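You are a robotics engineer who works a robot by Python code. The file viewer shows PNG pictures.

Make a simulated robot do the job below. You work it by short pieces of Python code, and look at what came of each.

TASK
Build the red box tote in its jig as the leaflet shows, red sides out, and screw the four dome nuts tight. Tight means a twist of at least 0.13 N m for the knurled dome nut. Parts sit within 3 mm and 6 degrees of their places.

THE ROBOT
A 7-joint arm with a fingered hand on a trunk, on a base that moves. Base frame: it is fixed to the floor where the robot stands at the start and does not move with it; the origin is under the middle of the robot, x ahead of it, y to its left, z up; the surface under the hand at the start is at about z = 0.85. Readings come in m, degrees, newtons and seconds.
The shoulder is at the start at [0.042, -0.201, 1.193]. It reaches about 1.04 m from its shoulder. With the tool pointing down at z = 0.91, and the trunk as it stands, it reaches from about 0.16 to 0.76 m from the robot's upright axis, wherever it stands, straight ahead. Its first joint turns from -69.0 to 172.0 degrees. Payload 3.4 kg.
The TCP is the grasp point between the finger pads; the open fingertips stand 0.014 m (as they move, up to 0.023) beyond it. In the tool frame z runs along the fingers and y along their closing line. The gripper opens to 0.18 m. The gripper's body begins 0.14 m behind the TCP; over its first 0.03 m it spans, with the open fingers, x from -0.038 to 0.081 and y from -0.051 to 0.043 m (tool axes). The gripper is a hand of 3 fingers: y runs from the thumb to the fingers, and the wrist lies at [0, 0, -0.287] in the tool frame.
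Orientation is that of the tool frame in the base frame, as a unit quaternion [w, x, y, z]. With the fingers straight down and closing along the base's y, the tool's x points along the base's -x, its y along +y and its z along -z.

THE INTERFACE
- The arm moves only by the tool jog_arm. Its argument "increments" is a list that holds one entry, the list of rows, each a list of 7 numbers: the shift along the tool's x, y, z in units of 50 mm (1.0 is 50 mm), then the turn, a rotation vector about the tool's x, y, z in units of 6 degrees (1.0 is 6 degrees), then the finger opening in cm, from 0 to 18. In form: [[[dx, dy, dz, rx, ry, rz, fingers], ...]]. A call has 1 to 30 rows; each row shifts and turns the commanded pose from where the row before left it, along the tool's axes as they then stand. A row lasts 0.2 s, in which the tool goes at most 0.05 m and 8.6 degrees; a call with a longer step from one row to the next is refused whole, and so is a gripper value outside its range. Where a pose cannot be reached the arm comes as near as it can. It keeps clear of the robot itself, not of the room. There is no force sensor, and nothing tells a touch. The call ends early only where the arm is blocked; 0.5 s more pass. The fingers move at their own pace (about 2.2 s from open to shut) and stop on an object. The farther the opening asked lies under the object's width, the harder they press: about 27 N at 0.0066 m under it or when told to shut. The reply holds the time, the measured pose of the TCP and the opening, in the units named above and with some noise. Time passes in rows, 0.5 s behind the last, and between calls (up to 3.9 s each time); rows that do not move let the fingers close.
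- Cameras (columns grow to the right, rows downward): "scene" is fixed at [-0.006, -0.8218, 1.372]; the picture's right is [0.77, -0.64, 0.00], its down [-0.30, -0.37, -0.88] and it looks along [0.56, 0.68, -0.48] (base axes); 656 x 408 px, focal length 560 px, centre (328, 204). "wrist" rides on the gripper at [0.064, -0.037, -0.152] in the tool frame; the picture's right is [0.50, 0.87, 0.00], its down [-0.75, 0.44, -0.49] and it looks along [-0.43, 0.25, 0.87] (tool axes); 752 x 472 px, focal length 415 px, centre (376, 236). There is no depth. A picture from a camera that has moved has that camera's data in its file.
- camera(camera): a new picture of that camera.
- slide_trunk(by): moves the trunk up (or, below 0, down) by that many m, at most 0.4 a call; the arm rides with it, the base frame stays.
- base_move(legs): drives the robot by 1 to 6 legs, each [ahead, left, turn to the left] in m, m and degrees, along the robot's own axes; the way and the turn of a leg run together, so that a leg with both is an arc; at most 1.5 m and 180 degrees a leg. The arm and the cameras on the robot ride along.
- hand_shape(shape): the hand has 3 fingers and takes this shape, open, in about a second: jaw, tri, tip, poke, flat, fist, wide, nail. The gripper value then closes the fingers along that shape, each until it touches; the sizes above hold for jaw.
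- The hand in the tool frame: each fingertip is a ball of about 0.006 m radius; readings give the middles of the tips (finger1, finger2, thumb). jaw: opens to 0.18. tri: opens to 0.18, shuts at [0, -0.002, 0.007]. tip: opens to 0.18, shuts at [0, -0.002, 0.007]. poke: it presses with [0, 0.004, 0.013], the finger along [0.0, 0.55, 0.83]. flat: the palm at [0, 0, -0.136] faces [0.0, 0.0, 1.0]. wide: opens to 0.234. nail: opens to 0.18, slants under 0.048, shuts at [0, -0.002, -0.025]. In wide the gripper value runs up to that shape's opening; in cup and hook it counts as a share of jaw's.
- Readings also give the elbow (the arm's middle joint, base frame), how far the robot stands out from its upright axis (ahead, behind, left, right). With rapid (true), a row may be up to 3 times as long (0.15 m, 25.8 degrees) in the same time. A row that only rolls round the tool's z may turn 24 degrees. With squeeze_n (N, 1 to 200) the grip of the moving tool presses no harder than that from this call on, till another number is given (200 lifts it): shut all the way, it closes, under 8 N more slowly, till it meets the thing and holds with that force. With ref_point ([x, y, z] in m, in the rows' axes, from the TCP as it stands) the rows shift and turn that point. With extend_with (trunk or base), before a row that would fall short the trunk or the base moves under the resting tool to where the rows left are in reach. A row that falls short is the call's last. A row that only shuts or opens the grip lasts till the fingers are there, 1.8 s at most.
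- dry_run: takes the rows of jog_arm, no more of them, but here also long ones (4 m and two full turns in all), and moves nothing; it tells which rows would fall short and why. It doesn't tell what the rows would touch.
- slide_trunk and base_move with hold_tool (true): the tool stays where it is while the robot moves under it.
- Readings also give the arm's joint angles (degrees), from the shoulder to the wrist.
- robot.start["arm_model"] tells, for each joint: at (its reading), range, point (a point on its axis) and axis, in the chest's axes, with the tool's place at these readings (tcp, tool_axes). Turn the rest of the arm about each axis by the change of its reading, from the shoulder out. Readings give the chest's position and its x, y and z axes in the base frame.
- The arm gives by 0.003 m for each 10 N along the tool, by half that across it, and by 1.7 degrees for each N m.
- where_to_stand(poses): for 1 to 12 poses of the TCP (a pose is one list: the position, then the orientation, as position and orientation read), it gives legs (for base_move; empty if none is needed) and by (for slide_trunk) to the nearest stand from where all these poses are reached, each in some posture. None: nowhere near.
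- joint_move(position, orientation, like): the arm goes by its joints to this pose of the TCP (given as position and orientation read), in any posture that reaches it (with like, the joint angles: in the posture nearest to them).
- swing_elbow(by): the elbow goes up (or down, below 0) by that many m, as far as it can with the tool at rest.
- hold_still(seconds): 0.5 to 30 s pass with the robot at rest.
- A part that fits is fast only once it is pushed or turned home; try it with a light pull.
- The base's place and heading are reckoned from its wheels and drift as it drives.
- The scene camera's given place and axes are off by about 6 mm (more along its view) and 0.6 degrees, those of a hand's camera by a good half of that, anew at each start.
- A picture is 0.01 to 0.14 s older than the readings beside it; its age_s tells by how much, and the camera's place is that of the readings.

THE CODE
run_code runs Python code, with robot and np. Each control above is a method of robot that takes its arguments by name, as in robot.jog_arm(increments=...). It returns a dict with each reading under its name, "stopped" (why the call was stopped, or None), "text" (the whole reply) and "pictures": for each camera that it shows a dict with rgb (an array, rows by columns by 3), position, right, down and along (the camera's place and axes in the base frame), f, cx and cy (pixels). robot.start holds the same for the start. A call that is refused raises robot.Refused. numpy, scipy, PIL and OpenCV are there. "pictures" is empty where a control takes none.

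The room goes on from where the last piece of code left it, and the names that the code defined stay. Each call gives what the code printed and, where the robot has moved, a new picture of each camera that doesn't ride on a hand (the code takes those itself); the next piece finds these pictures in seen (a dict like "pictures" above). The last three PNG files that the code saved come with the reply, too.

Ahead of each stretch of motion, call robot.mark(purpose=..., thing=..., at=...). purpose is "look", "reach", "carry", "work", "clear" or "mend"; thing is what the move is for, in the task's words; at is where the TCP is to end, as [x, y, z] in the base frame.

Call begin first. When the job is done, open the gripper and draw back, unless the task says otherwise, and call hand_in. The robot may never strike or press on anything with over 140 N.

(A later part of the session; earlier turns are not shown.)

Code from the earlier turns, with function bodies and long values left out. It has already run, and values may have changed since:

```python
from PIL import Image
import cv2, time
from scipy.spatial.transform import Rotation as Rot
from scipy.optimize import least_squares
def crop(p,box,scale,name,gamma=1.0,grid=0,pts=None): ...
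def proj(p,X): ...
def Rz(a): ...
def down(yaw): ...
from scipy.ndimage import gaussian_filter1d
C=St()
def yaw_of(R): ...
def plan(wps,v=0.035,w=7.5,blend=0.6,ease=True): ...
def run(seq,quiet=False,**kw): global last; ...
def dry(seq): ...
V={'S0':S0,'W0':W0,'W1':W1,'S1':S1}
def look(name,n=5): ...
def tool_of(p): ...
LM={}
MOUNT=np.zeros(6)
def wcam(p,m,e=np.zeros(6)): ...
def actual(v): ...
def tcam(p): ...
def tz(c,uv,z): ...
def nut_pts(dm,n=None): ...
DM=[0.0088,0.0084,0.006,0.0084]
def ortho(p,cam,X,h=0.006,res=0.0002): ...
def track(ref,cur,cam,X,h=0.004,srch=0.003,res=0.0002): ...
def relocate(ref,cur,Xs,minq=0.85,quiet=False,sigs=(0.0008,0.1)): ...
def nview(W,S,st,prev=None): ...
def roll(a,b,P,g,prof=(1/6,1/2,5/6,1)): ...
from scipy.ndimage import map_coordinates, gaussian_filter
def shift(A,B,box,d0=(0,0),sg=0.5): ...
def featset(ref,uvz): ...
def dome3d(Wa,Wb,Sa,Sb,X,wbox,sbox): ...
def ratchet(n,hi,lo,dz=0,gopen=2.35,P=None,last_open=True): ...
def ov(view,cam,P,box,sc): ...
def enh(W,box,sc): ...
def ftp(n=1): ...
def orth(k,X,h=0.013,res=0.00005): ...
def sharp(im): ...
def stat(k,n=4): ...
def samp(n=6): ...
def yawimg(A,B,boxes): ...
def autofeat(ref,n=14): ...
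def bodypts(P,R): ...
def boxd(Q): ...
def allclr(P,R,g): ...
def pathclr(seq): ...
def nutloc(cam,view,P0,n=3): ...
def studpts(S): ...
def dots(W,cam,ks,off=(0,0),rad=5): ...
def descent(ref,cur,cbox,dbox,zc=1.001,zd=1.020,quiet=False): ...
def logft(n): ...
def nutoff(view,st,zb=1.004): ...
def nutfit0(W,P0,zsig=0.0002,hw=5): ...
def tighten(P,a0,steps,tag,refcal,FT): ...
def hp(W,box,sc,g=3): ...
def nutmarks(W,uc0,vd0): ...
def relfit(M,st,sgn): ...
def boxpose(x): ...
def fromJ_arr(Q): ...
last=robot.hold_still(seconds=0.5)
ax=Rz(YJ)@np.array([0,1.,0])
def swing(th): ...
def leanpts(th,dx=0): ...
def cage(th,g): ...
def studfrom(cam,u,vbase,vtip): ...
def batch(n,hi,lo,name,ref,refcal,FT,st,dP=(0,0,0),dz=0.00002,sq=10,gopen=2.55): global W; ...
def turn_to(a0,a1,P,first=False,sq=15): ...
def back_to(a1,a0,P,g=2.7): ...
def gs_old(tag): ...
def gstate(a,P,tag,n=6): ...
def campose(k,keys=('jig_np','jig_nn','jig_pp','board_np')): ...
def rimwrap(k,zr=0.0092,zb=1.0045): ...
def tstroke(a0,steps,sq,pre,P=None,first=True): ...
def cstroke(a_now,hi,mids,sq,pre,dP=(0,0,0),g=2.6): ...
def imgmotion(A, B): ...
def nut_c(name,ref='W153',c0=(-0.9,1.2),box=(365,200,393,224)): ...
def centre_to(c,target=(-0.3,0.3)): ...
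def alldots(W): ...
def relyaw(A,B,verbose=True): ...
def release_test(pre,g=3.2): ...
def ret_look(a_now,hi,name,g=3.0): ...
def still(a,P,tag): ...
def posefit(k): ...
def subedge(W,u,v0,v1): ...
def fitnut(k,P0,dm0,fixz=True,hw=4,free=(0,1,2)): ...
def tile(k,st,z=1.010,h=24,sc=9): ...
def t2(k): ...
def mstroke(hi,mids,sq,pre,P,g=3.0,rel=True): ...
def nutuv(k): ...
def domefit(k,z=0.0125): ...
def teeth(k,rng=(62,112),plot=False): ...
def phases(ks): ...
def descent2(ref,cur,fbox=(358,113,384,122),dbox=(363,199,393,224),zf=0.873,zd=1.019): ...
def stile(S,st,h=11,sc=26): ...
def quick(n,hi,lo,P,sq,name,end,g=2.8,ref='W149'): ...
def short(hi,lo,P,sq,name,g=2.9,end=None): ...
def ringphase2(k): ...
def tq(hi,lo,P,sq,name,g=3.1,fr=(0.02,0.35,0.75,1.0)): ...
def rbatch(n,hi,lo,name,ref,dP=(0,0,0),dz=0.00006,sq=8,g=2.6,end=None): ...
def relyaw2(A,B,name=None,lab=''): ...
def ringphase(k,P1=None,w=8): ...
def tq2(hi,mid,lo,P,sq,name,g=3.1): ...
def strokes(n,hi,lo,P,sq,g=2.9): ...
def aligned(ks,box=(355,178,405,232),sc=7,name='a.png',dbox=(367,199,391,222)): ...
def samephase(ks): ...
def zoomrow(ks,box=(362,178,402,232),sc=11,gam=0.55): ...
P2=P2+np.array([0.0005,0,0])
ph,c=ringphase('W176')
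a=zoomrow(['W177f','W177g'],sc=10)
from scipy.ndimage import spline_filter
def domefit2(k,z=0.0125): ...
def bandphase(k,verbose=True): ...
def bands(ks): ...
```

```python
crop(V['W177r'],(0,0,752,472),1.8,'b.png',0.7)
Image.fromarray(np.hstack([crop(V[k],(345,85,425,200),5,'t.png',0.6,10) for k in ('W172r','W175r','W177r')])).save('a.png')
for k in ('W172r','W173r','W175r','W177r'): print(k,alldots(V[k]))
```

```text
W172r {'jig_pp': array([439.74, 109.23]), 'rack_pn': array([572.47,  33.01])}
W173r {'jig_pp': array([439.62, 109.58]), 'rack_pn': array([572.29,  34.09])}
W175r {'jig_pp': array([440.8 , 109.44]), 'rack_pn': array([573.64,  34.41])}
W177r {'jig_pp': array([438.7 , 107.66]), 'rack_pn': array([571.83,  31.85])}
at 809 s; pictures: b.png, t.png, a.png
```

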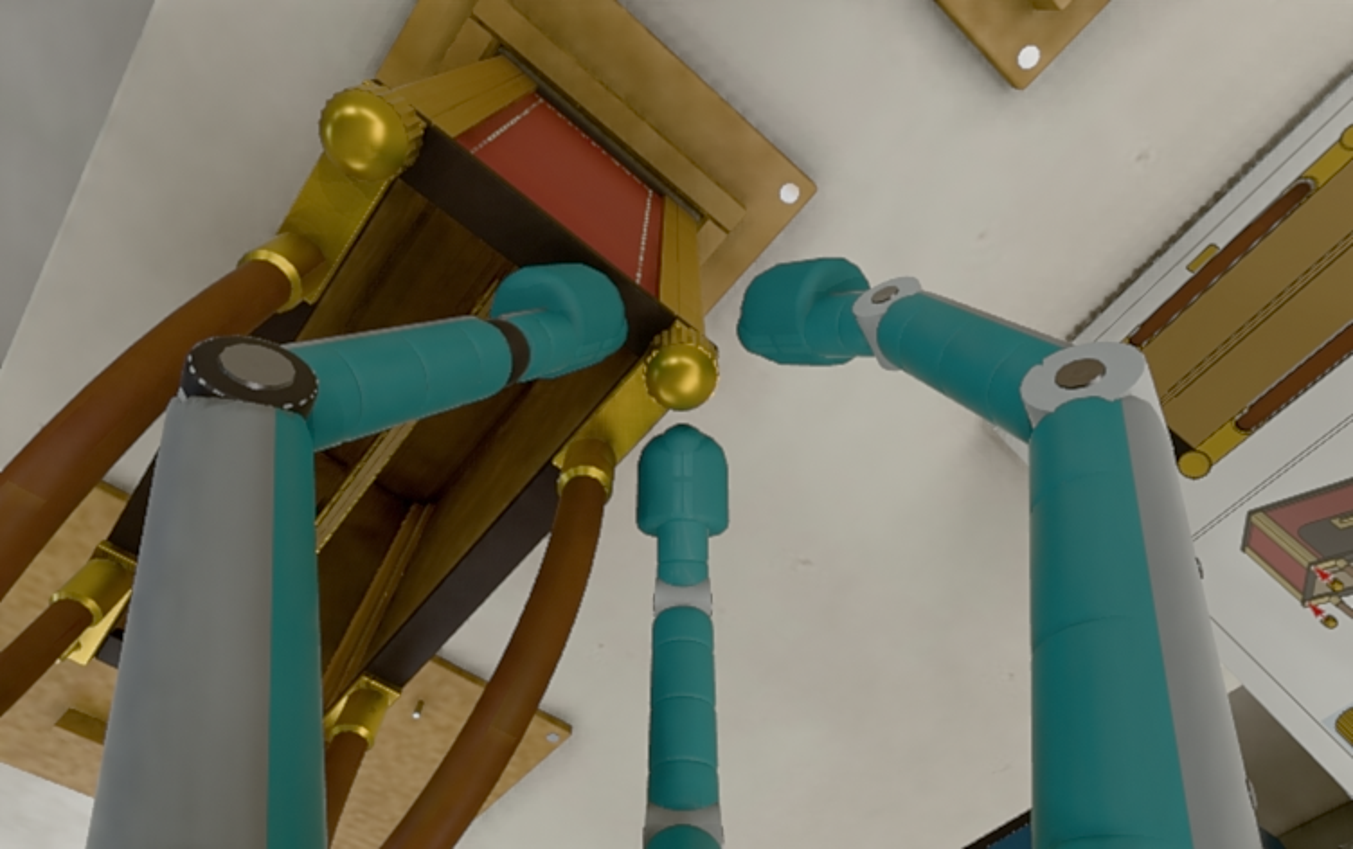

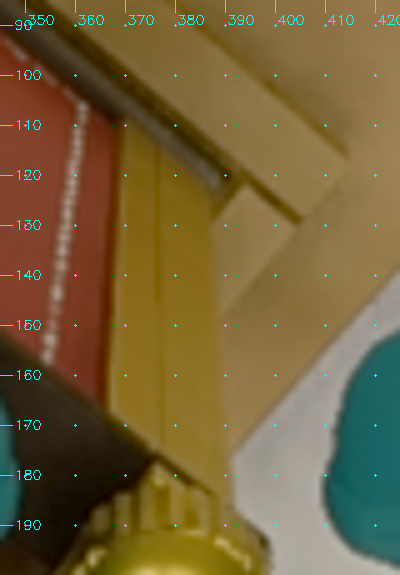

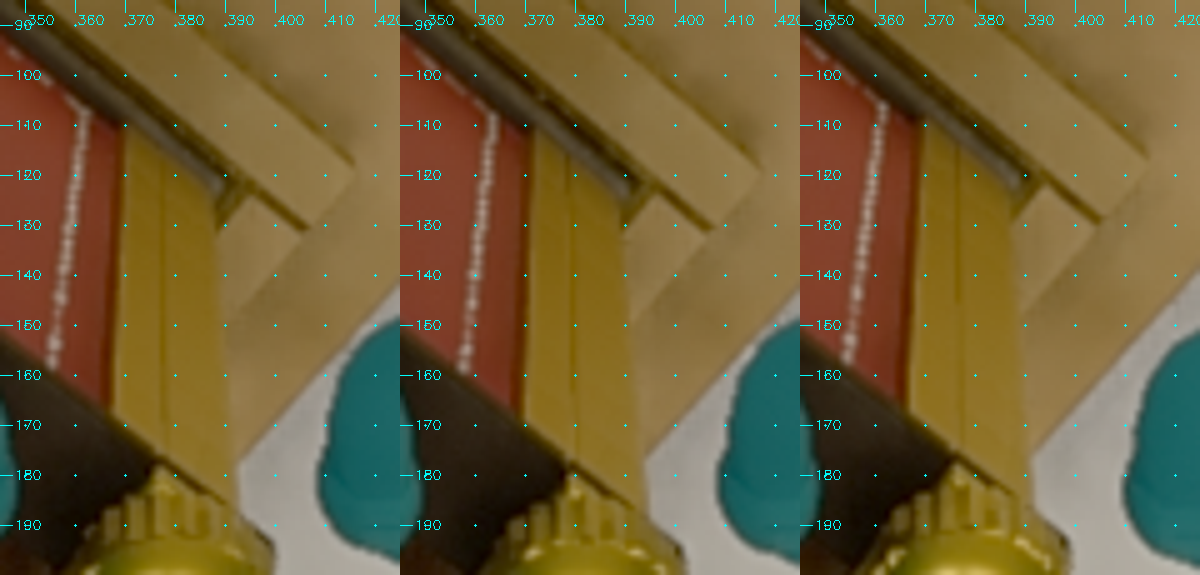

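```python
def bgmotion(A,B):
    ga=gaussian_filter(A['rgb'].mean(2),0.7); gb=gaussian_filter(B['rgb'].mean(2),0.7); cam=wcam(A,MOUNT)
    P0,R0=tool_of(A); P1,R1=tool_of(B); e1=np.r_[P1-P0,Rot.from_matrix(R1@R0.T).as_rotvec()]
    def teal(p): r=p['rgb']; return (r[...,1]>1.2*r[...,0])&(r[...,2]>1.2*r[...,0])
    m=(teal(A)|teal(B)).astype(np.uint8); hull=np.zeros_like(m)
    cv2.fillPoly(hull,[np.array([(40,472),(85,200),(130,178),(200,185),(200,260),(195,472)]),np.array([(560,472),(545,200),(600,178),(660,200),(720,472)])],1)
    corners=np.array([np.r_[LM[k][:2]+0.012*np.sign(LM[k][:2]-np.array([0.4724,-0.0363])),z] for k in ('st_nn','st_np','st_pn','st_pp') for z in (0.865,1.025)]+[np.r_[(LM[a][:2]*f+LM[b][:2]*(1-f)),1.10] for a,b in(('st_nn','st_np'),('st_pn','st_pp')) for f in (0.25,0.75)])
    corners=corners[(corners-cam['position'])@cam['along']>0.02]
    U=proj(cam,corners); cv2.fillConvexPoly(hull,cv2.convexHull(np.clip(U,-3000,3000).astype(np.int32)),1)
    mask=~(cv2.dilate(m|hull,np.ones((21,21),np.uint8))>0); mask[:8]=mask[-8:]=False; mask[:,:8]=mask[:,-8:]=False
    gy,gx=np.gradient(ga); g=np.hypot(gx,gy); sel=mask&(g>3.0); vv,uu=np.nonzero(sel)
    d=cam['along']+np.outer((uu+.5-cam['cx'])/cam['f'],cam['right'])+np.outer((vv+.5-cam['cy'])/cam['f'],cam['down'])
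    X=cam['position']+d*((0.857-cam['position'][2])/d[:,2])[:,None]
    ok=np.nonzero((X[:,0]-0.18*X[:,1]>0.325)&(np.linalg.norm(X-cam['position'],axis=1)<0.62))[0]
    if len(ok)>5000: ok=np.random.default_rng(0).choice(ok,5000,replace=False)
    X=X[ok]; vv,uu=vv[ok],uu[ok]; I0=ga[vv,uu]; sp=spline_filter(gb)
    def f(e):
        U=proj(wcam(A,MOUNT,e[:6]),X); return np.r_[(map_coordinates(sp,[U[:,1]-.5,U[:,0]-.5],order=3,prefilter=False,mode='nearest')*(1+e[6])-I0)/1.5,(e[:3]-e1[:3])/0.002]
    s=least_squares(f,np.r_[e1,0],x_scale=0.001,loss='soft_l1',max_nfev=25); return cam,wcam(A,MOUNT,s.x[:6])
def descent3(ref,cur,rigid,tests):
    A,B=V[ref],V[cur]; ca,cb=bgmotion(A,B)
    def sh(box,z):
        uv=np.array([(box[0]+box[2])/2,(box[1]+box[3])/2]); X=tz(ca,uv,z); d0=proj(cb,X)-uv; best=None
        for du in(-2,0,2):
            d,q=shift(A,B,box,d0=d0+[du,-1])
            if best is None or q>best[1]: best=(d,q)
        return X,uv+best[0],best[1]
    ob=[sh(*r) for r in rigid]; cen=np.array([0.4724,-0.0363,0])
    mv=lambda y,X: cen+Rz(np.degrees(y[2]))@(X-cen)+np.r_[y[:2],0]
    s=least_squares(lambda y: np.concatenate([proj(cb,mv(y,X))-u for X,u,q in ob]),np.zeros(3),x_scale=0.001,max_nfev=10); out=[]
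    for t in tests:
        X,u,q=sh(*t); X=mv(s.x,X); J=proj(cb,X-[0,0,0.001])-proj(cb,X); r=u-proj(cb,X); dz=r@J/(J@J); out.append('%.2f (side %.2f q %.2f)'%(dz,np.linalg.norm(r-dz*J),q))
    print(cur,'box',(s.x[:2]*1000).round(2),'yaw %.2f'%np.degrees(s.x[2]),'res',s.fun.round(2),'q',[round(o[2],2) for o in ob],'descent',*out)
RIG=[((366,108,386,122),0.873),((272,30,296,46),0.873),((186,58,218,90),1.019)]
for k in ('W173r','W175r','W177r'): descent3('W172r',k,RIG,[((366,199,392,223),1.019),((370,174,384,184),1.002),((310,255,340,275),1.02)])
```

```text
W173r box [ 0.58 -0.21] yaw 0.05 res [-0.06 -0.05 -0.06  0.07  0.06 -0.03] q [np.float64(0.99), np.float64(0.99), np.float64(0.99)] descent -0.05 (side 0.53 q 1.00) -0.22 (side 0.31 q 0.99) -0.03 (side 0.59 q 0.99)
W175r box [ 0.28 -0.21] yaw -0.14 res [-0.01 -0.01 -0.05 -0.09  0.03  0.05] q [np.float64(0.97), np.float64(0.98), np.float64(0.99)] descent -0.28 (side 0.27 q 1.00) -0.65 (side 0.35 q 0.99) -0.60 (side 0.27 q 0.99)
W177r box [ 0.45 -0.06] yaw -0.08 res [-0.09 -0.07 -0.03 -0.1   0.06  0.08] q [np.float64(0.98), np.float64(0.99), np.float64(1.0)] descent 0.49 (side 0.51 q 1.00) -0.12 (side 0.21 q 0.98) -0.14 (side 0.26 q 0.99)
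at 809 s; pictures: none, as the robot has not moved
```

```python
def rb2(n,hi,lo,name,end,dP=(0,0,0),dz=0.00004,sq=9,g=2.6):
    P=C.P+np.array(dP); a0=yaw_of(C.R); a0=hi+((a0-hi+180)%360-180); seq=[]
    if abs(a0-hi)>1.5 or np.linalg.norm(dP)>6e-4:
        m=max(1,int(np.ceil(abs(hi-a0)/14)))
        for k in range(1,m+1):
            f=k/m; f=0.5*f+0.5*(0.5-0.5*np.cos(np.pi*f)); seq.append((C.P+(P-C.P)*f,down(a0+(hi-a0)*f),C.g+(g-C.g)*f))
    if n>1: seq+=ratchet(n-1,hi,lo,dz,gopen=g,P=P); P=seq[-1][0]
    l2=end if end<(hi+lo)/2 else lo
    s=ratchet(1,hi,l2,dz,gopen=3.0,P=P)
    seq+=s[:-4] if l2==end else s[:-4]+[(s[-1][0],down(l2+(end-l2)*f),3.0-0.3*f) for f in (0.2,0.55,0.86,1.0)]
    while seq:
        k=min(30,len(seq))
        while k<len(seq) and not (seq[k][2]==0 and seq[k-1][2]>0): k-=1
        run(seq[:k],quiet=True,squeeze_n=sq); seq=seq[k:]
    look(name,3); W=look(name,6); print(last['clock'],'err',((np.array(last['position'])-C.P)*1000).round(1),ftp()[1]); return bandphase(name)[:2]
TST=[((366,199,392,223),1.019),((370,174,384,184),1.002),((310,255,340,275),1.02)]
rb2(10,314,259,'W178',269.5,dP=(-0.0003,0,0.0004))
descent3('W172r','W178',RIG,TST); aligned(['W172r','W177r','W178'],sc=12)
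```

```text
836.9 err [ 0.9  0.8 -0.7] [16.  17.  14.5]
W178 psi 269.5 world 11.5 tool 11.0 amp 0.110 span 110 c [-0.57  1.42] dr 0.06 n 31
W178 box [ 0.49 -0.32] yaw -0.04 res [ 0.1   0.09 -0.31 -0.08  0.12 -0.  ] q [np.float64(0.97), np.float64(0.99), np.float64(0.99)] descent 0.30 (side 0.58 q 0.99) 0.25 (side 1.17 q 0.95) -0.08 (side 1.11 q 0.98)
at 837 s; pictures: scene, a.png
```

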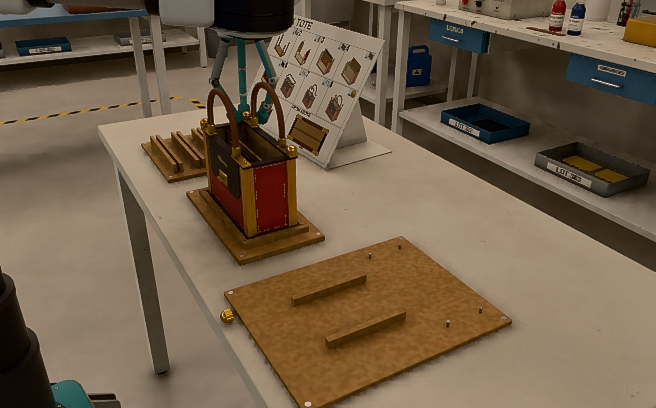

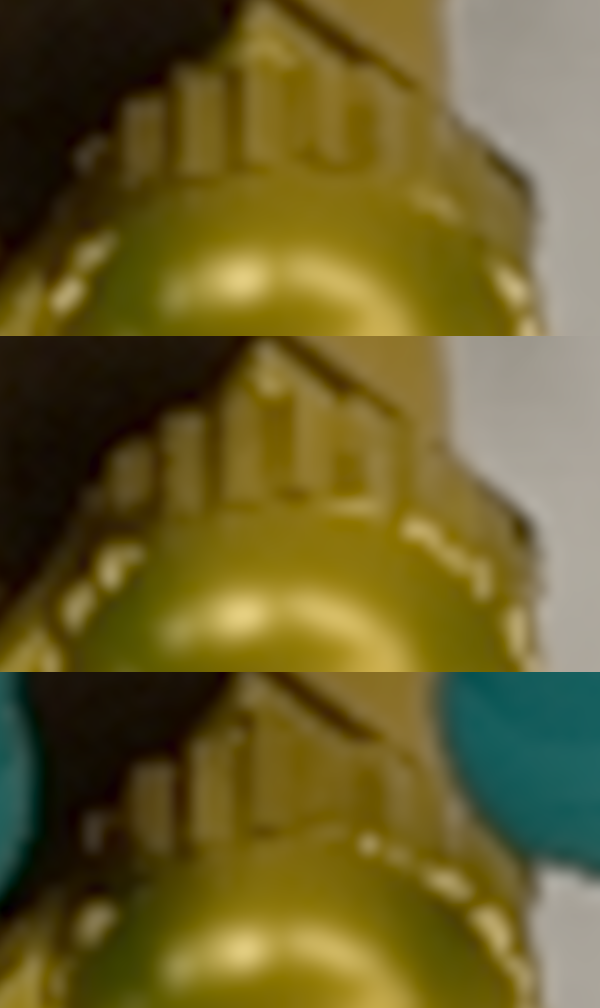

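```python
P2=C.P.copy(); print(P2, last['finger_gap'])
run([(P2,C.R,2.7)],quiet=True); print(last['clock'],ftp())
strokes(7,313,260,P2,10,g=2.7)
strokes(1,313,269.5,P2,10,g=3.0)
look('W179',3); look('W179',6); bandphase('W179')
descent3('W172r','W179',RIG,TST); aligned(['W172r','W178','W179'],sc=12)
```

```text
[0.5282 0.051  1.02  ] 0.0207
837.9 ('rad', array([21. , 19.4, 20.1]), 'az', array([ 30., 151., -90.]), 'z', array([6.8, 7.3, 6.8]))
847.1 err [ 0.9  0.5 -0.4] [20.3 20.7 20.1]
856.0 err [ 1.   0.4 -0.2] [19.3 19.1 18.9]
864.6 err [ 1.2  0.5 -0.3] [19.3 19.4 20.1]
868.8 err [ 1.3  1.1 -0.3] [20.4 20.  18.9]
873.3 err [ 1.4 -0.7 -0.6] [21.3 20.9 20.9]
W179 psi 269.5 world 4.1 tool 3.6 amp 0.104 span 110 c [-0.11  1.12] dr -0.17 n 31
W179 box [ 0.68 -0.48] yaw 0.10 res [ 0.27  0.23 -0.58 -0.05  0.18 -0.08] q [np.float64(0.97), np.float64(0.97), np.float64(1.0)] descent 0.26 (side 1.04 q 1.00) 0.03 (side 1.35 q 0.99) -0.07 (side 1.52 q 0.99)
at 873 s; pictures: scene, a.png
```

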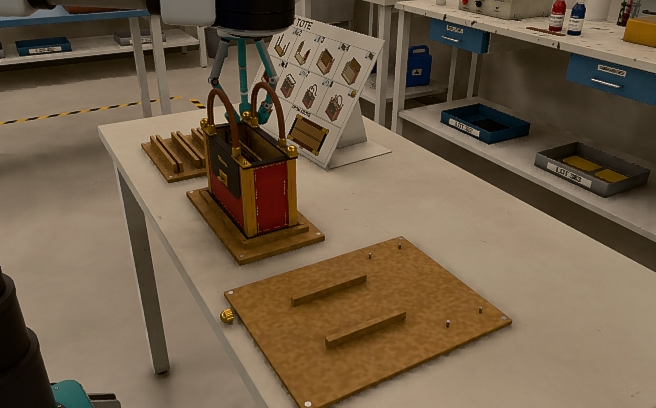

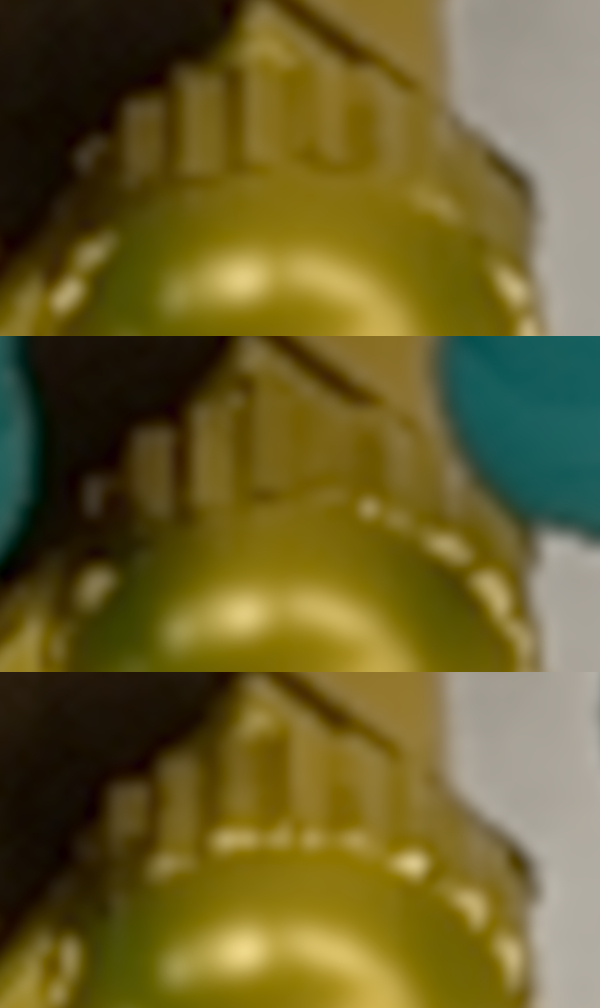

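```python
def film(hi,steps,P,sq,pre,g=3.0):
    a0=yaw_of(C.R); a0=hi+((a0-hi+180)%360-180); seq=[]; T=[]
    m=max(1,int(np.ceil(abs(hi-a0)/14)))
    for k in range(1,m+1):
        f=k/m; f=0.5*f+0.5*(0.5-0.5*np.cos(np.pi*f)); seq.append((C.P+(P-C.P)*f,down(a0+(hi-a0)*f),C.g))
    run(seq,quiet=True,squeeze_n=sq); look(pre+'o',1); look(pre+'o',3); T.append(pre+'o')
    for i,a in enumerate([hi]+list(steps)):
        run([(P,down(a),0)],quiet=True); look(pre+str(i),1); s=gstate(a,P,pre+str(i),3); T.append(pre+str(i))
        if s['gaps'].max()>150 or s['gaps'].min()<88: break
    run([(P,C.R,g)],quiet=True); look(pre+'r',1); look(pre+'r',4); T.append(pre+'r')
    relyaw2(V[T[-2]],V[T[-1]]); bands(T); return T
T=film(304.5,[299.5,294.5,289.5,284.5,279.5,274.5,269.5],P2,12,'F1')
```

```text
psi 304.5 lag 0.32 0.33 err [ 1.3 -0.2 -1. ] R 12.7 centre [-1.9  0.5] gaps [118. 135. 107.] side [ 0.8 -0.5  0.4] z [7.5 7.7 6.2] j7+psi 144.8
psi 299.5 lag 0.24 0.14 err [ 1.2 -0.5 -1. ] R 12.9 centre [-0.8  1.8] gaps [140. 112. 107.] side [-0.6  0.9 -0.4] z [6.8 7.4 5.8] j7+psi 144.9
psi 294.5 lag 0.41 0.47 err [ 1.2 -0.8 -1. ] R 12.2 centre [-0.9  1.9] gaps [137. 116. 107.] side [-0.9 -0.6 -1.1] z [7.5 7.3 7.4] j7+psi 144.8
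psi 289.5 lag 0.29 0.41 err [ 1.2 -1.1 -0.8] R 12.5 centre [0.1 2.1] gaps [144. 110. 106.] side [-2.3 -0.8 -1.1] z [6.5 7.5 7.4] j7+psi 144.7
psi 284.5 lag 0.45 0.43 err [ 0.9 -1.2 -0.8] R 12.5 centre [0.1 2.1] gaps [144. 110. 106.] side [-2.3 -0.8 -1.1] z [6.5 7.5 7.4] j7+psi 144.5
psi 279.5 lag 0.48 0.45 err [ 1.  -0.7 -1. ] R 12.5 centre [0.  2.1] gaps [144. 111. 106.] side [-2.3 -1.  -1.1] z [6.5 7.  7.4] j7+psi 144.8
psi 274.5 lag 0.61 0.62 err [ 2.   1.9 -2.1] R 12.1 centre [-2.3  1.8] gaps [139. 134.  87.] side [-1.7 -0.9  0.2] z [6.5 7.6 6. ] j7+psi 144.6
 5000 dP [-0.07 -1.45  0.32] drot [-0.241  0.049 -0.467] mad 1.07 -> twist 0.22 Nm
F1o psi 304.5 world 4.5 tool 9.0 amp 0.112 span 110 c [-0.37  0.76] dr -0.19 n 31
F10 psi 304.5 world 2.1 tool 6.6 amp 0.121 span 44 c [-1.31  1.08] dr -0.27 n 31
F11 psi 299.5 world 1.4 tool 0.9 amp 0.210 span 40 c [-0.99  1.37] dr -0.33 n 31
F12 psi 294.5 world 4.4 tool 13.9 amp 0.131 span 39 c [-0.72  1.29] dr -0.28 n 31
F13 psi 289.5 world 1.8 tool 6.3 amp 0.098 span 40 c [-0.35  1.69] dr -0.46 n 30
F14 psi 284.5 world 4.3 tool 3.8 amp 0.139 span 36 c [-0.13  1.85] dr -0.24 n 28
F15 psi 279.5 world 7.3 tool 1.8 amp 0.133 span 36 c [-0.48  1.83] dr 0.07 n 31
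F16 psi 274.5 world 7.1 tool 11.6 amp 0.073 span 24 c [-2.32  2.11] dr -0.28 n 31
F1r psi 274.5 world 5.4 tool 9.9 amp 0.073 span 110 c [0.06 1.11] dr -0.22 n 31
at 882 s; pictures: scene, a.png
```

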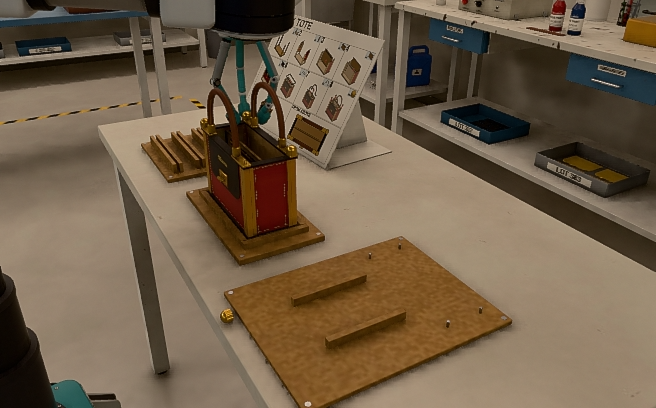

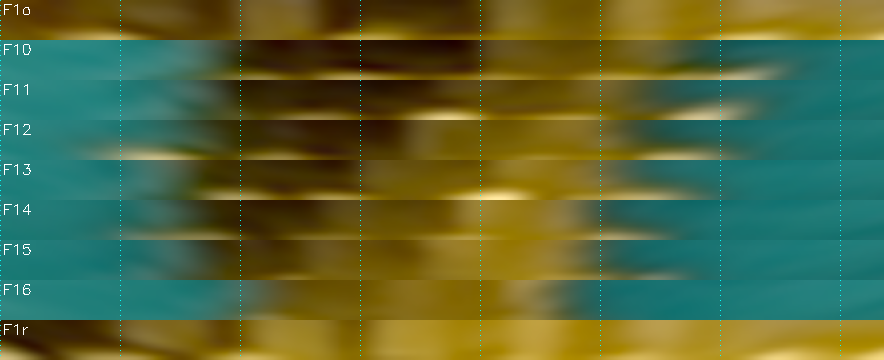

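```python
c,n=posefit('F1r'); Pa,Ra=actual('F1r'); n2=Pa+Ra@np.array([0.00006,0.0011,0]); print(n,'tcp-cmd',(Pa-C.P)*1000,'nut2-LM',(n2-LM['st_pp'])*1000)
crop(V['F1o'],(0,230,200,400),5,'a.png',0.6,10,[proj(posefit('F1o')[0],np.r_[LM['st_pn'][:2],z]) for z in (1.005,1.02)])
P0=C.P.copy(); H=np.r_[LM['st_pn'][:2]+[0.0003,0.0002],1.0198]
NUTS_ON=['st_np']
mid=(P0[:2]+H[:2])/2; exJ=np.array([ax[1],-ax[0]])
wps=[(P0+[0.001,0.002,0.05],down(272),3.1),(np.r_[P0[:2]+0.02*exJ-0.01*ax[:2],1.125],down(245),3.1),(np.r_[mid+0.03*exJ,1.135],down(190),3.1),(np.r_[H[:2]+0.02*exJ+0.005*ax[:2],1.125],down(145),3.1),(H+[0,-0.002,0.05],down(126),3.1),(H,down(124.5),3.0,0.016)]
seq=plan(wps,v=0.035,w=8.3,blend=0.5); pathclr(seq); dry(seq)
```

```text
2 tcp-cmd [ 1.4541 -0.5367 -2.3617] nut2-LM [ 0.9239 -0.6988  6.8618]
[0.5286 0.0518 1.0391] -87 3.0 [ 20.  29.  50.  90. 176.]
[0.5302 0.0517 1.0674] -90 3.1 [ 24.  57.  70. 117. 204.]
[0.5344 0.0483 1.0868] -96 3.1 [ 29.  76.  87. 135. 223.]
[0.5394 0.0438 1.1031] -104 3.1 [ 35.  93. 103. 150. 240.]
[0.544  0.0386 1.1182] -112 3.1 [ 43. 108. 118. 164. 255.]
[0.5456 0.0293 1.1256] -120 3.1 [ 43. 115. 127. 170. 262.]
[0.5451 0.0169 1.1274] -128 3.1 [ 38. 117. 131. 171. 264.]
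[0.5445 0.0044 1.1288] -136 3.1 [ 35. 118. 136. 172. 265.]
[ 0.5438 -0.0081  1.1303] -144 3.1 [ 33. 120. 142. 173. 267.]
[ 0.5432 -0.0207  1.1317] -152 3.1 [ 32. 121. 148. 174. 268.]
[ 0.5426 -0.0332  1.1332] -160 3.1 [ 32. 123. 156. 176. 270.]
[ 0.5416 -0.0461  1.1343] -168 3.1 [ 34. 124. 163. 177. 271.]
[ 0.5384 -0.0606  1.1336] -176 3.1 [ 35. 123. 171. 176. 270.]
[ 0.5341 -0.0762  1.1319] 176 3.1 [ 35. 121. 179. 174. 268.]
[ 0.5297 -0.0917  1.1301] 168 3.1 [ 37. 120. 188. 172. 267.]
[ 0.5253 -0.1073  1.1283] 160 3.1 [ 40. 118. 198. 171. 265.]
[ 0.5208 -0.1228  1.1264] 152 3.1 [ 46. 116. 209. 171. 263.]
[ 0.5153 -0.1347  1.1191] 144 3.1 [ 48. 109. 215. 166. 256.]
[ 0.5074 -0.1383  1.0993] 136 3.1 [ 38.  89. 209. 148. 236.]
[ 0.4996 -0.1396  1.0769] 129 3.1 [ 29.  66. 198. 126. 213.]
[ 0.4965 -0.1397  1.0588] 126 3.1 [ 24.  48. 189. 109. 195.]
[ 0.4964 -0.1391  1.0433] 125 3.0 [ 22.  33. 183.  94. 180.]
[ 0.4964 -0.1385  1.0286] 125 3.0 [ 21.  18. 179.  80. 165.]
[ 0.4964 -0.1382  1.0198] 124 3.0 [ 21.   9. 177.  72. 156.]
24 rows: every row is in reach
fingertips at the last pose, as now bent (base frame): [[0.5, -0.16, 1.012], [0.479, -0.128, 1.011], [0.516, -0.126, 1.012]]
at 882 s; pictures: scene, a.png
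```

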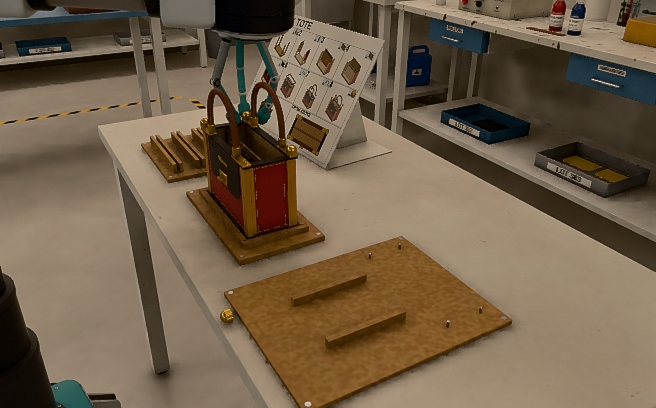

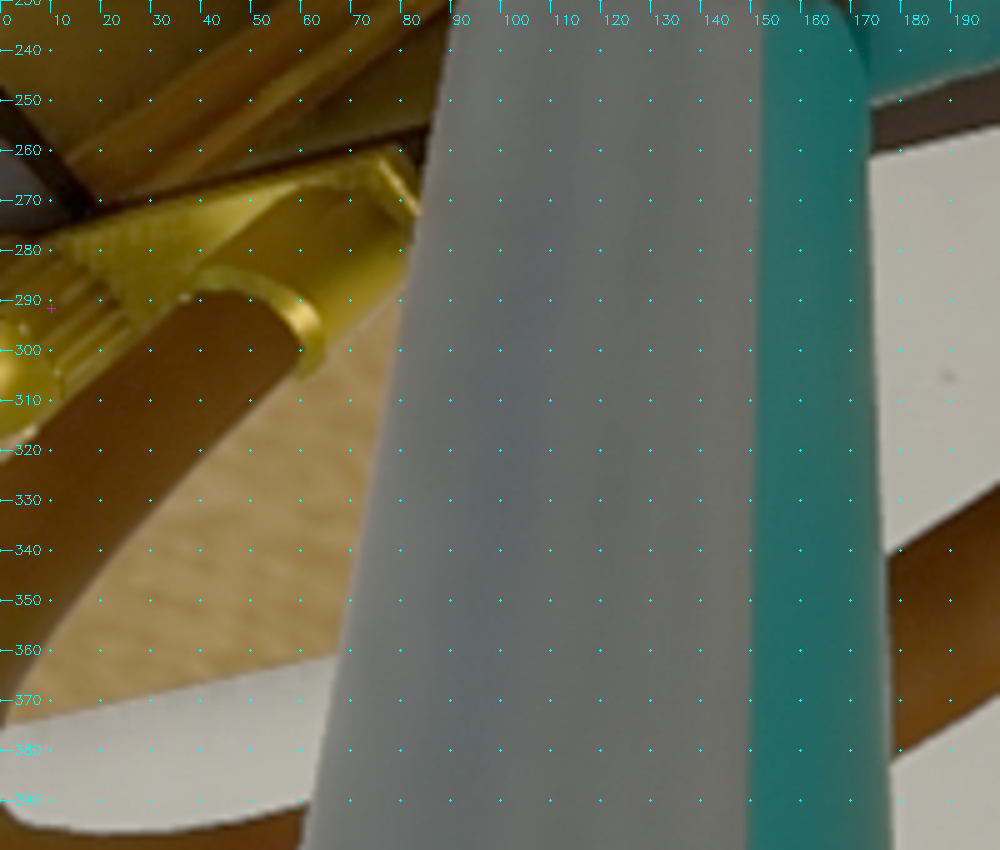

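```python
H[2]=1.0196
wps[-2]=(H+[0,-0.002,0.05],down(129),3.1); wps[-1]=(H,down(128),3.0,0.016)
seq=plan(wps,v=0.035,w=8.3,blend=0.5)
robot.mark(purpose="reach",thing="dome nut",at=[float(x) for x in H])
run(seq); look('W180',3); W=look('W180',6); bands(['W180']); print(alldots(W)); c,n=posefit('W180'); Pa,Ra=actual('W180'); print('tcp-cmd',(Pa-C.P)*1000)
crop(W,(0,0,752,472),1.8,'b.png',0.7); crop(W,(340,160,415,240),8,'a.png',0.6,5);
```

```text
t 887.2 P [ 0.4983 -0.1389  1.0187] err mm [ 1.9 -0.7 -0.9] rot err [0.   0.   0.41] yaw 128.4 gap 0.0313 q [85.4, 66.2, -84.2, 101.6, -92.1, 91.6, -3.3] stopped None
W180 psi 128.0 world 1.8 tool 9.8 amp 0.044 span 110 c [-0.45  1.01] dr -0.97 n 26
{'jig_pp': array([ 77.46, 144.44]), 'jig_pn': array([416.35,  69.15])}
tcp-cmd [ 0.6679 -0.5664 -2.2305]
at 887 s; pictures: scene, b.png, a.png
```

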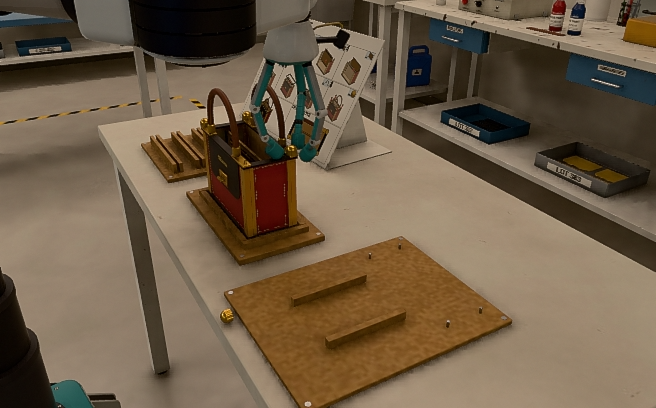

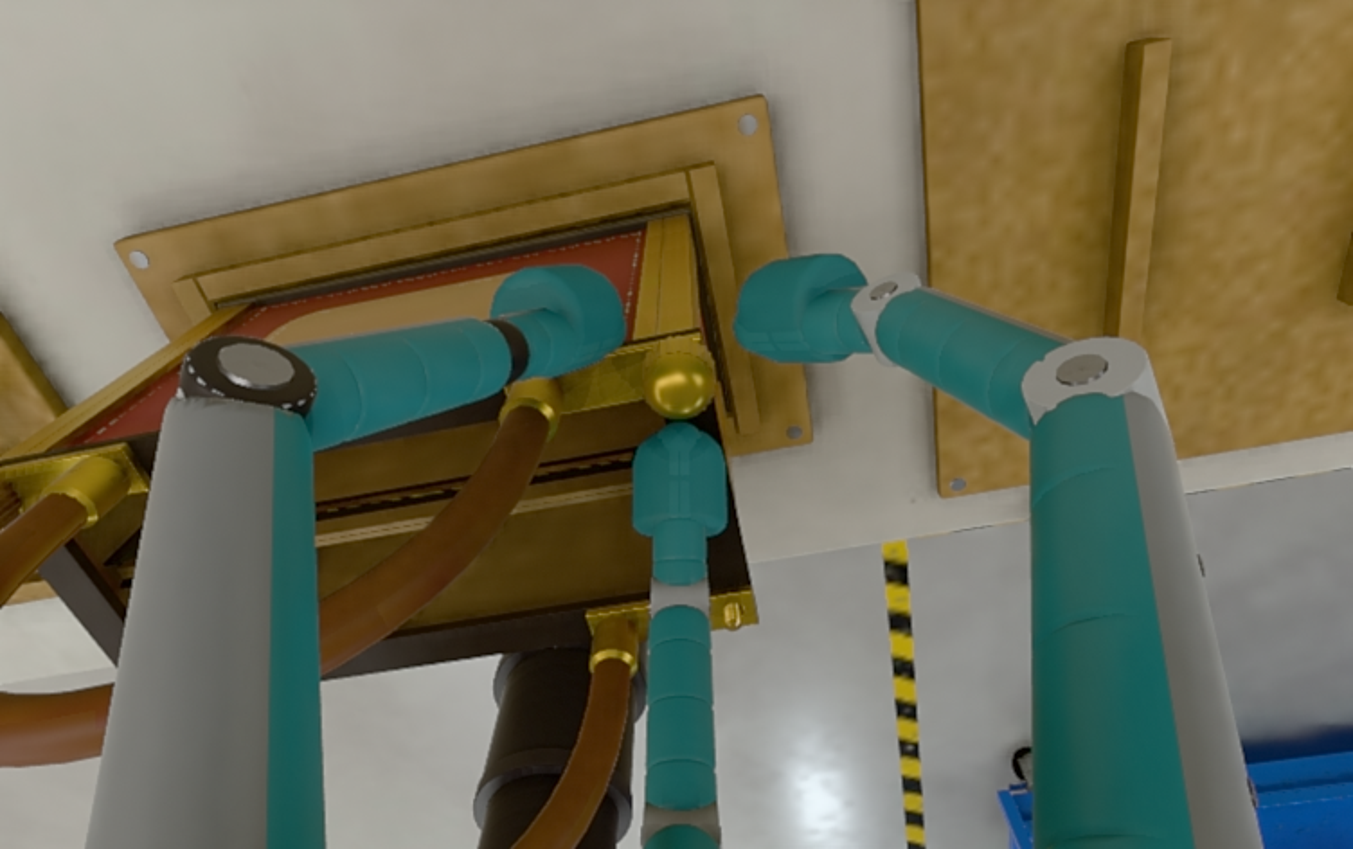

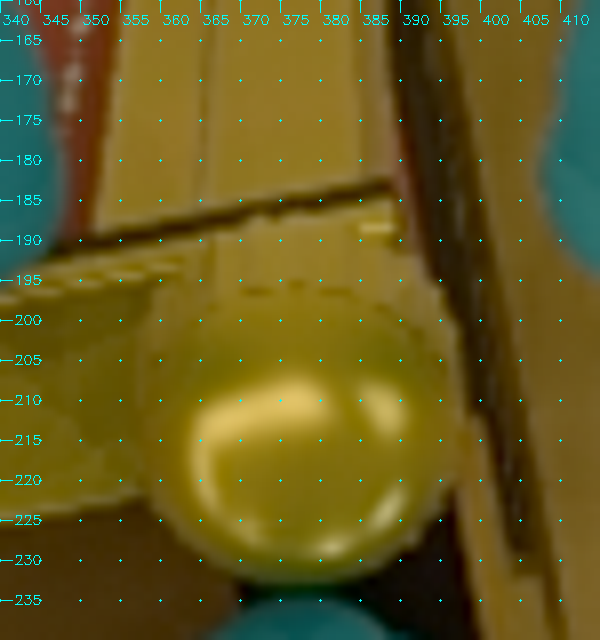

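```python
P1=C.P+np.array([0.0002,0.0003,0])
robot.mark(purpose="work",thing="dome nut",at=[float(x) for x in P1])
strokes(2,128,84,P1,12)
look('W181',3); look('W181',5); ph,c,_=bandphase('W181'); crop(V['W181'],(340,160,415,240),8,'b.png',0.6,5)
if np.abs(c).max()<3.5: tq2(128,95.5,89.5,P1,12,'W182'); bands(['W181','W182f','W182g','W182r'])
Image.fromarray(np.hstack([crop(V[k],(350,170,410,240),7,'t.png',0.6,5) for k in ('W182f','W182g','W182r')])).save('b.png')
```

```text
894.3 err [ 0.8 -0.3 -1.3] [20.1 21.4 19.8]
W181 psi 84.0 world 0.5 tool 9.5 amp 0.018 span 110 c [-4.03  0.22] dr 0.18 n 16
Traceback (most recent call last):
  File "code315", line 6, in <module>
    Image.fromarray(np.hstack([crop(V[k],(350,170,410,240),7,'t.png',0.6,5) for k in ('W182f','W182g','W182r')])).save('b.png')
                                    ~^^^
KeyError: 'W182f'
at 894 s; pictures: scene, b.png
```

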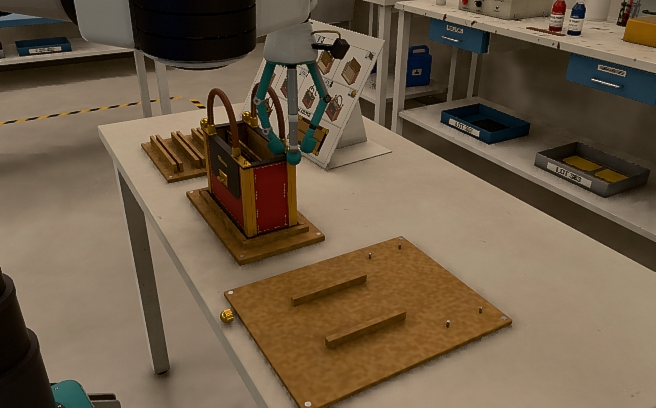

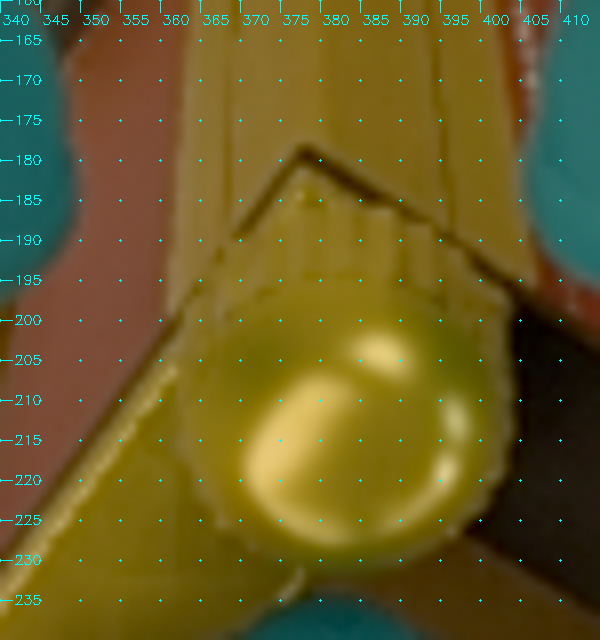

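```python
def c_uv(u,v): return np.array([-0.7,1.0])+(u-379)/2.5*np.array([0.5,0.866])-(v-230.2)/2.25*np.array([0.866,-0.5])
def tq3(hi,mid,lo,P,sq,name,g=3.1):
    a0=yaw_of(C.R); a0=hi+((a0-hi+180)%360-180); seq=[]
    if abs(a0-hi)>0.5 or np.linalg.norm(P-C.P)>5e-4:
        m=max(1,int(np.ceil(abs(hi-a0)/14)))
        for k in range(1,m+1):
            f=k/m; f=0.5*f+0.5*(0.5-0.5*np.cos(np.pi*f)); seq.append((C.P+(P-C.P)*f,down(a0+(hi-a0)*f),C.g))
    A=hi-mid; seq.append((P,down(hi),0))
    for f in (0.02,0.35,0.75,1.0): seq.append((P,down(hi-A*f),0))
    run(seq,quiet=True,squeeze_n=sq); look(name+'f',1); look(name+'f',2); ks=[name+'f']
    if lo!=mid: run([(P,down(lo),0)],quiet=True); look(name+'g',1); look(name+'g',2); ks.append(name+'g')
    qa=last['joint angles']
    run([(P,down(lo),g)],quiet=True); look(name+'r',2); look(name+'r',5)
    for k in ks: gs_old(k)
    print('  release dq',np.round(np.array(last['joint angles'])-qa,1),'rad',ftp()[1],end=' '); y=relyaw2(V[ks[-1]],V[name+'r'])
    Image.fromarray(np.hstack([crop(V[k],(352,172,410,238),7.5,'t.png',0.6,5) for k in ks+[name+'r']])).save('a.png')
    return y
P1=P1+np.array([-0.0009,0,0])
tq3(128,95.5,89.5,P1,12,'W182')
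```

```text
W182f psi 95.5 lag 0.41 0.26 err [ 2.2  0.7 -2.5] R 12.6 centre [-1.9  2.1] gaps [143. 136.  82.] side [-4.  -3.  -0.6] j7+psi 125.0
W182g psi 89.5 lag 0.5 0.22 err [ 1.9  0.5 -2.8] R 12.4 centre [-2.6  1.7] gaps [136. 148.  76.] side [-3.3 -3.   0.5] j7+psi 124.9
  release dq [ 0.   0.1  0.   0.   0.1 -0.1  0.3] rad [23.2 22.  22.5]  5000 dP [0.53 1.2  0.62] drot [ 0.016 -0.235 -0.225] mad 1.15 -> twist 0.18 Nm
at 900 s; pictures: scene, t.png, a.png
```

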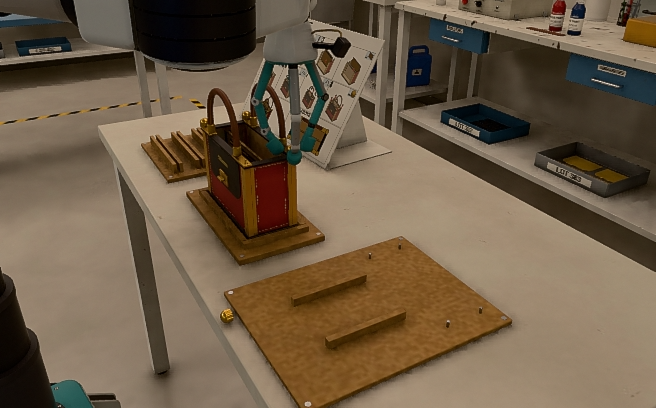

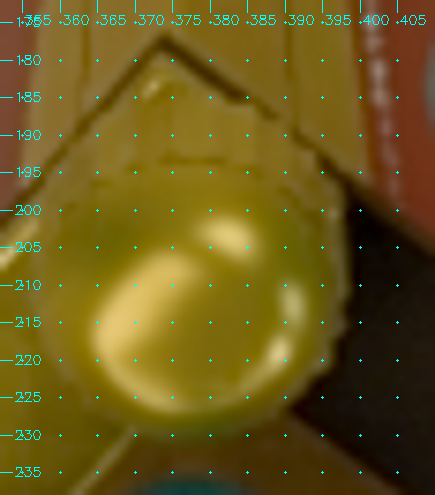

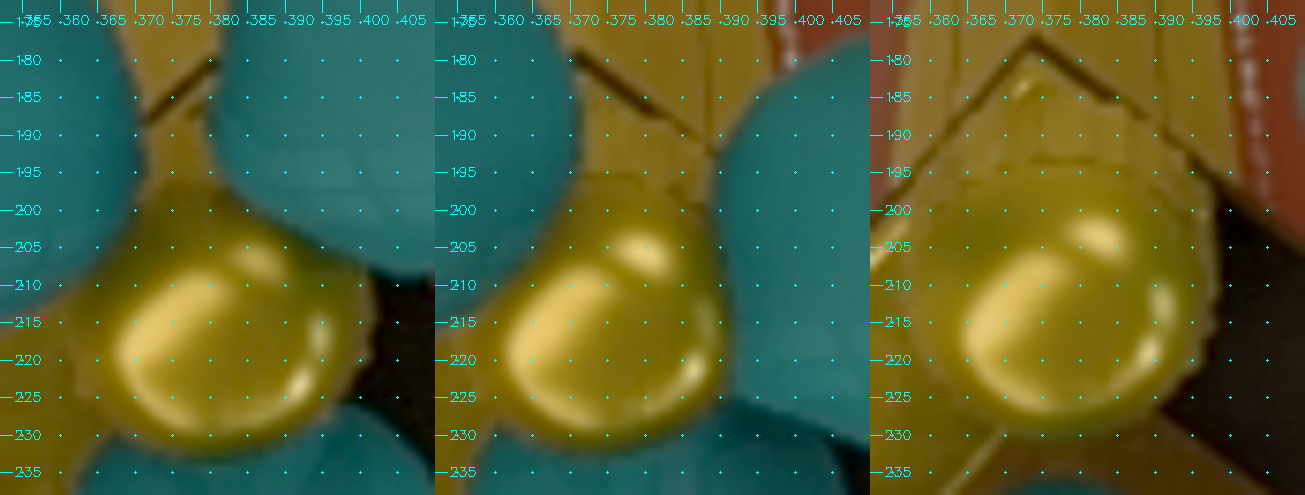

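```python
P1=P1+np.array([0.0001,0.0008,0])
strokes(2,128,86,P1,12)
look('W183',2); look('W183',4); crop(V['W183'],(340,160,415,240),6,'b.png',0.6,5)
tq3(126,89.5,89.5,P1,12,'W184')
crop(V['W184r'],(0,0,752,472),1.8,'c.png',0.7);
```

```text
908.0 err [ 2.3  1.5 -1.2] [20.2 21.5 19.6]
W184f psi 89.5 lag 0.5 0.56 err [ 2.7 -1.8 -0.7] R 12.2 centre [-0.9  1.6] gaps [133. 138.  89.] side [-3.8 -4.1 -0.2] j7+psi 124.7
  release dq [ 0.  -0.1  0.   0.1 -0.1  0.   0.2] rad [22.2 22.  20.9]  5000 dP [-0.03  1.31  0.23] drot [ 0.036 -0.072 -0.076] mad 0.98 -> twist 0.09 Nm
at 913 s; pictures: scene, t.png, a.png, c.png
```

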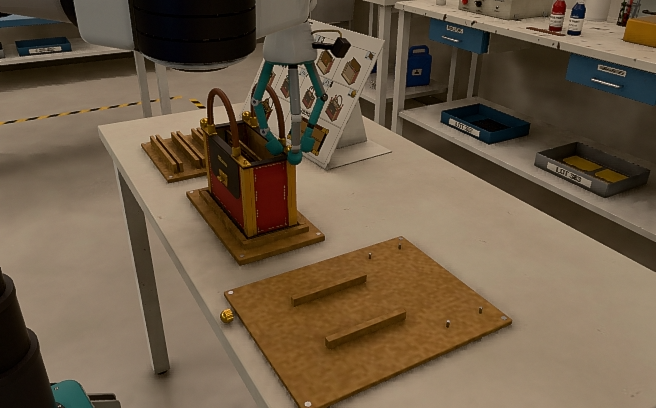

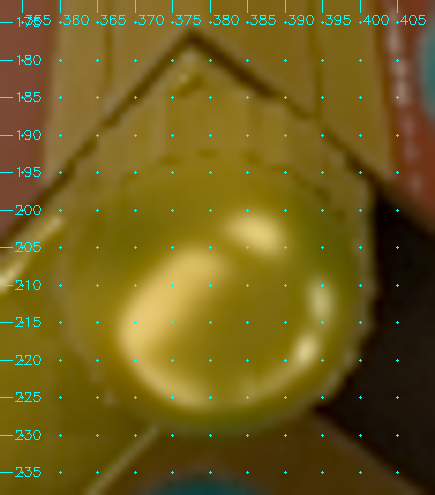

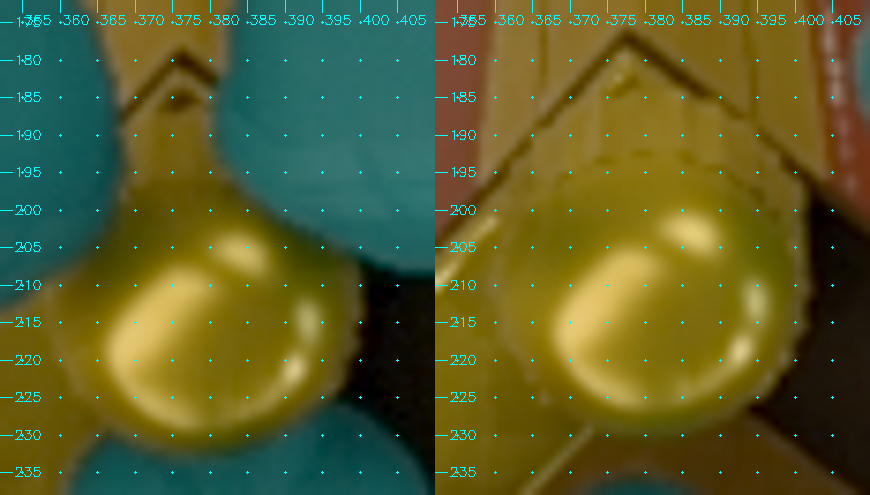

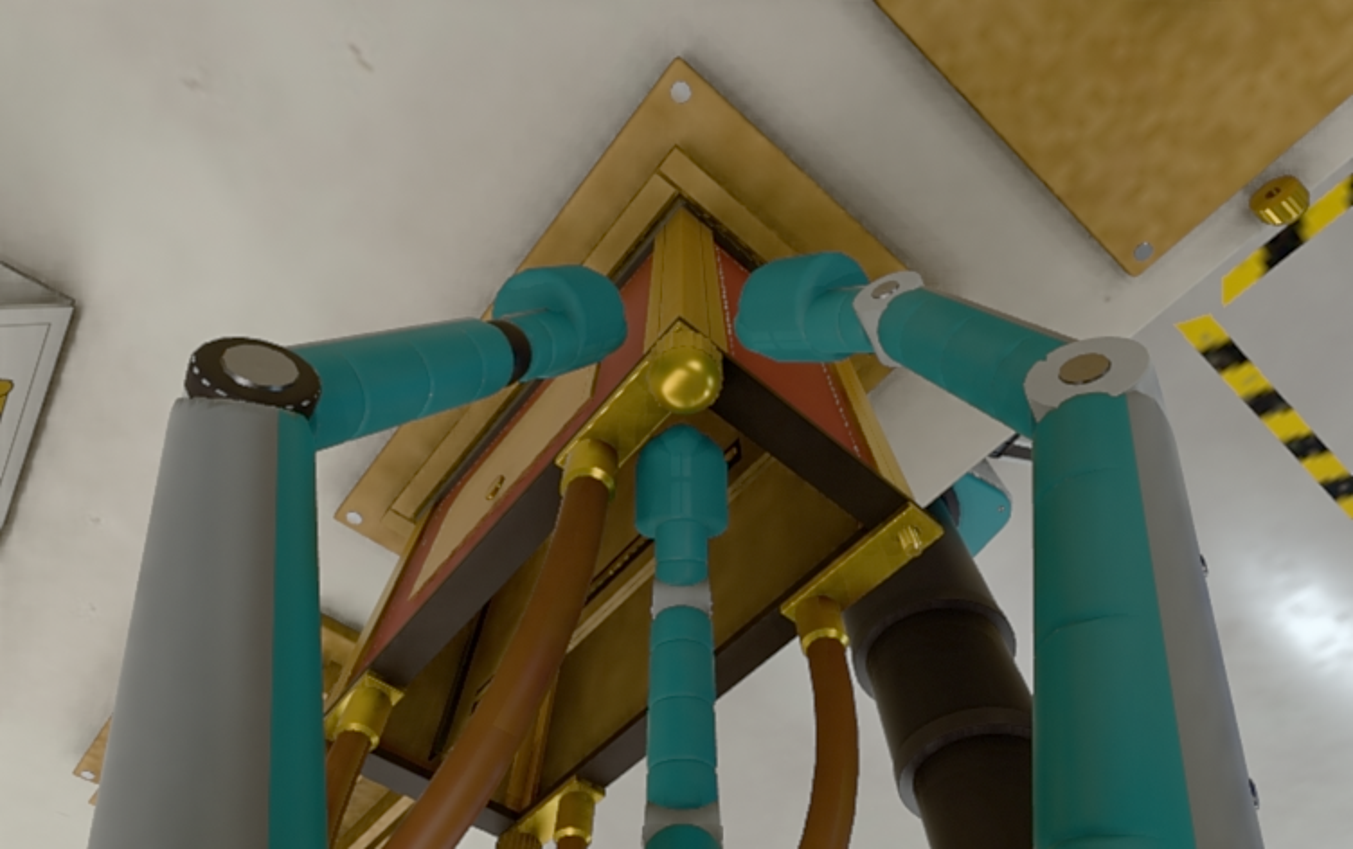

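```python
def aligned2(ks,box=(355,175,405,234),sc=10,dbox=(365,200,395,226),gain=1.0):
    ref=V[ks[0]]; ims=[]; a=ref['rgb'].sum(2)[dbox[1]:dbox[3],dbox[0]:dbox[2]].astype(np.float32)
    for k in ks:
        b=V[k]['rgb'].sum(2)[dbox[1]-14:dbox[3]+14,dbox[0]-14:dbox[2]+14].astype(np.float32)
        m=cv2.matchTemplate(b,a,cv2.TM_CCOEFF_NORMED); j,i=np.unravel_index(m.argmax(),m.shape); d,q=shift(ref,V[k],dbox,d0=(i-14,j-14))
        yy,xx=np.mgrid[box[1]:box[3]:1/sc,box[0]:box[2]:1/sc]; L=np.log(V[k]['rgb'].mean(2)+10); Hh=L-gaussian_filter(L,2.5)
        im=np.clip(128+gain*600*map_coordinates(Hh,[yy+d[1],xx+d[0]],order=3),0,255).astype(np.uint8); im=np.dstack([im]*3).copy(); cv2.putText(im,k,(2,im.shape[0]-6),0,0.6,(0,255,255),1)
        im[::10,::50]=(255,0,0); ims.append(im); print(k,d.round(2))
    Image.fromarray(np.hstack(ims)).save('a.png')
aligned2(['W182r','W184r'],sc=13)
descent3('W182r','W184r',[((368,110,396,130),0.873),((494,290,516,310),1.006),((190,375,225,400),1.003)],[((365,200,395,226),1.019),((366,174,382,186),1.002)])
```

```text
W182r [0. 0.]
W184r [ 3.61 -0.49]
W184r box [-0.41 -0.09] yaw -0.29 res [ 0.83  0.38 -0.49 -0.61 -0.11  0.28] q [np.float64(0.96), np.float64(0.98), np.float64(0.99)] descent -0.40 (side 1.07 q 1.00) -0.39 (side 0.99 q 0.95)
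at 913 s; pictures: a.png
```

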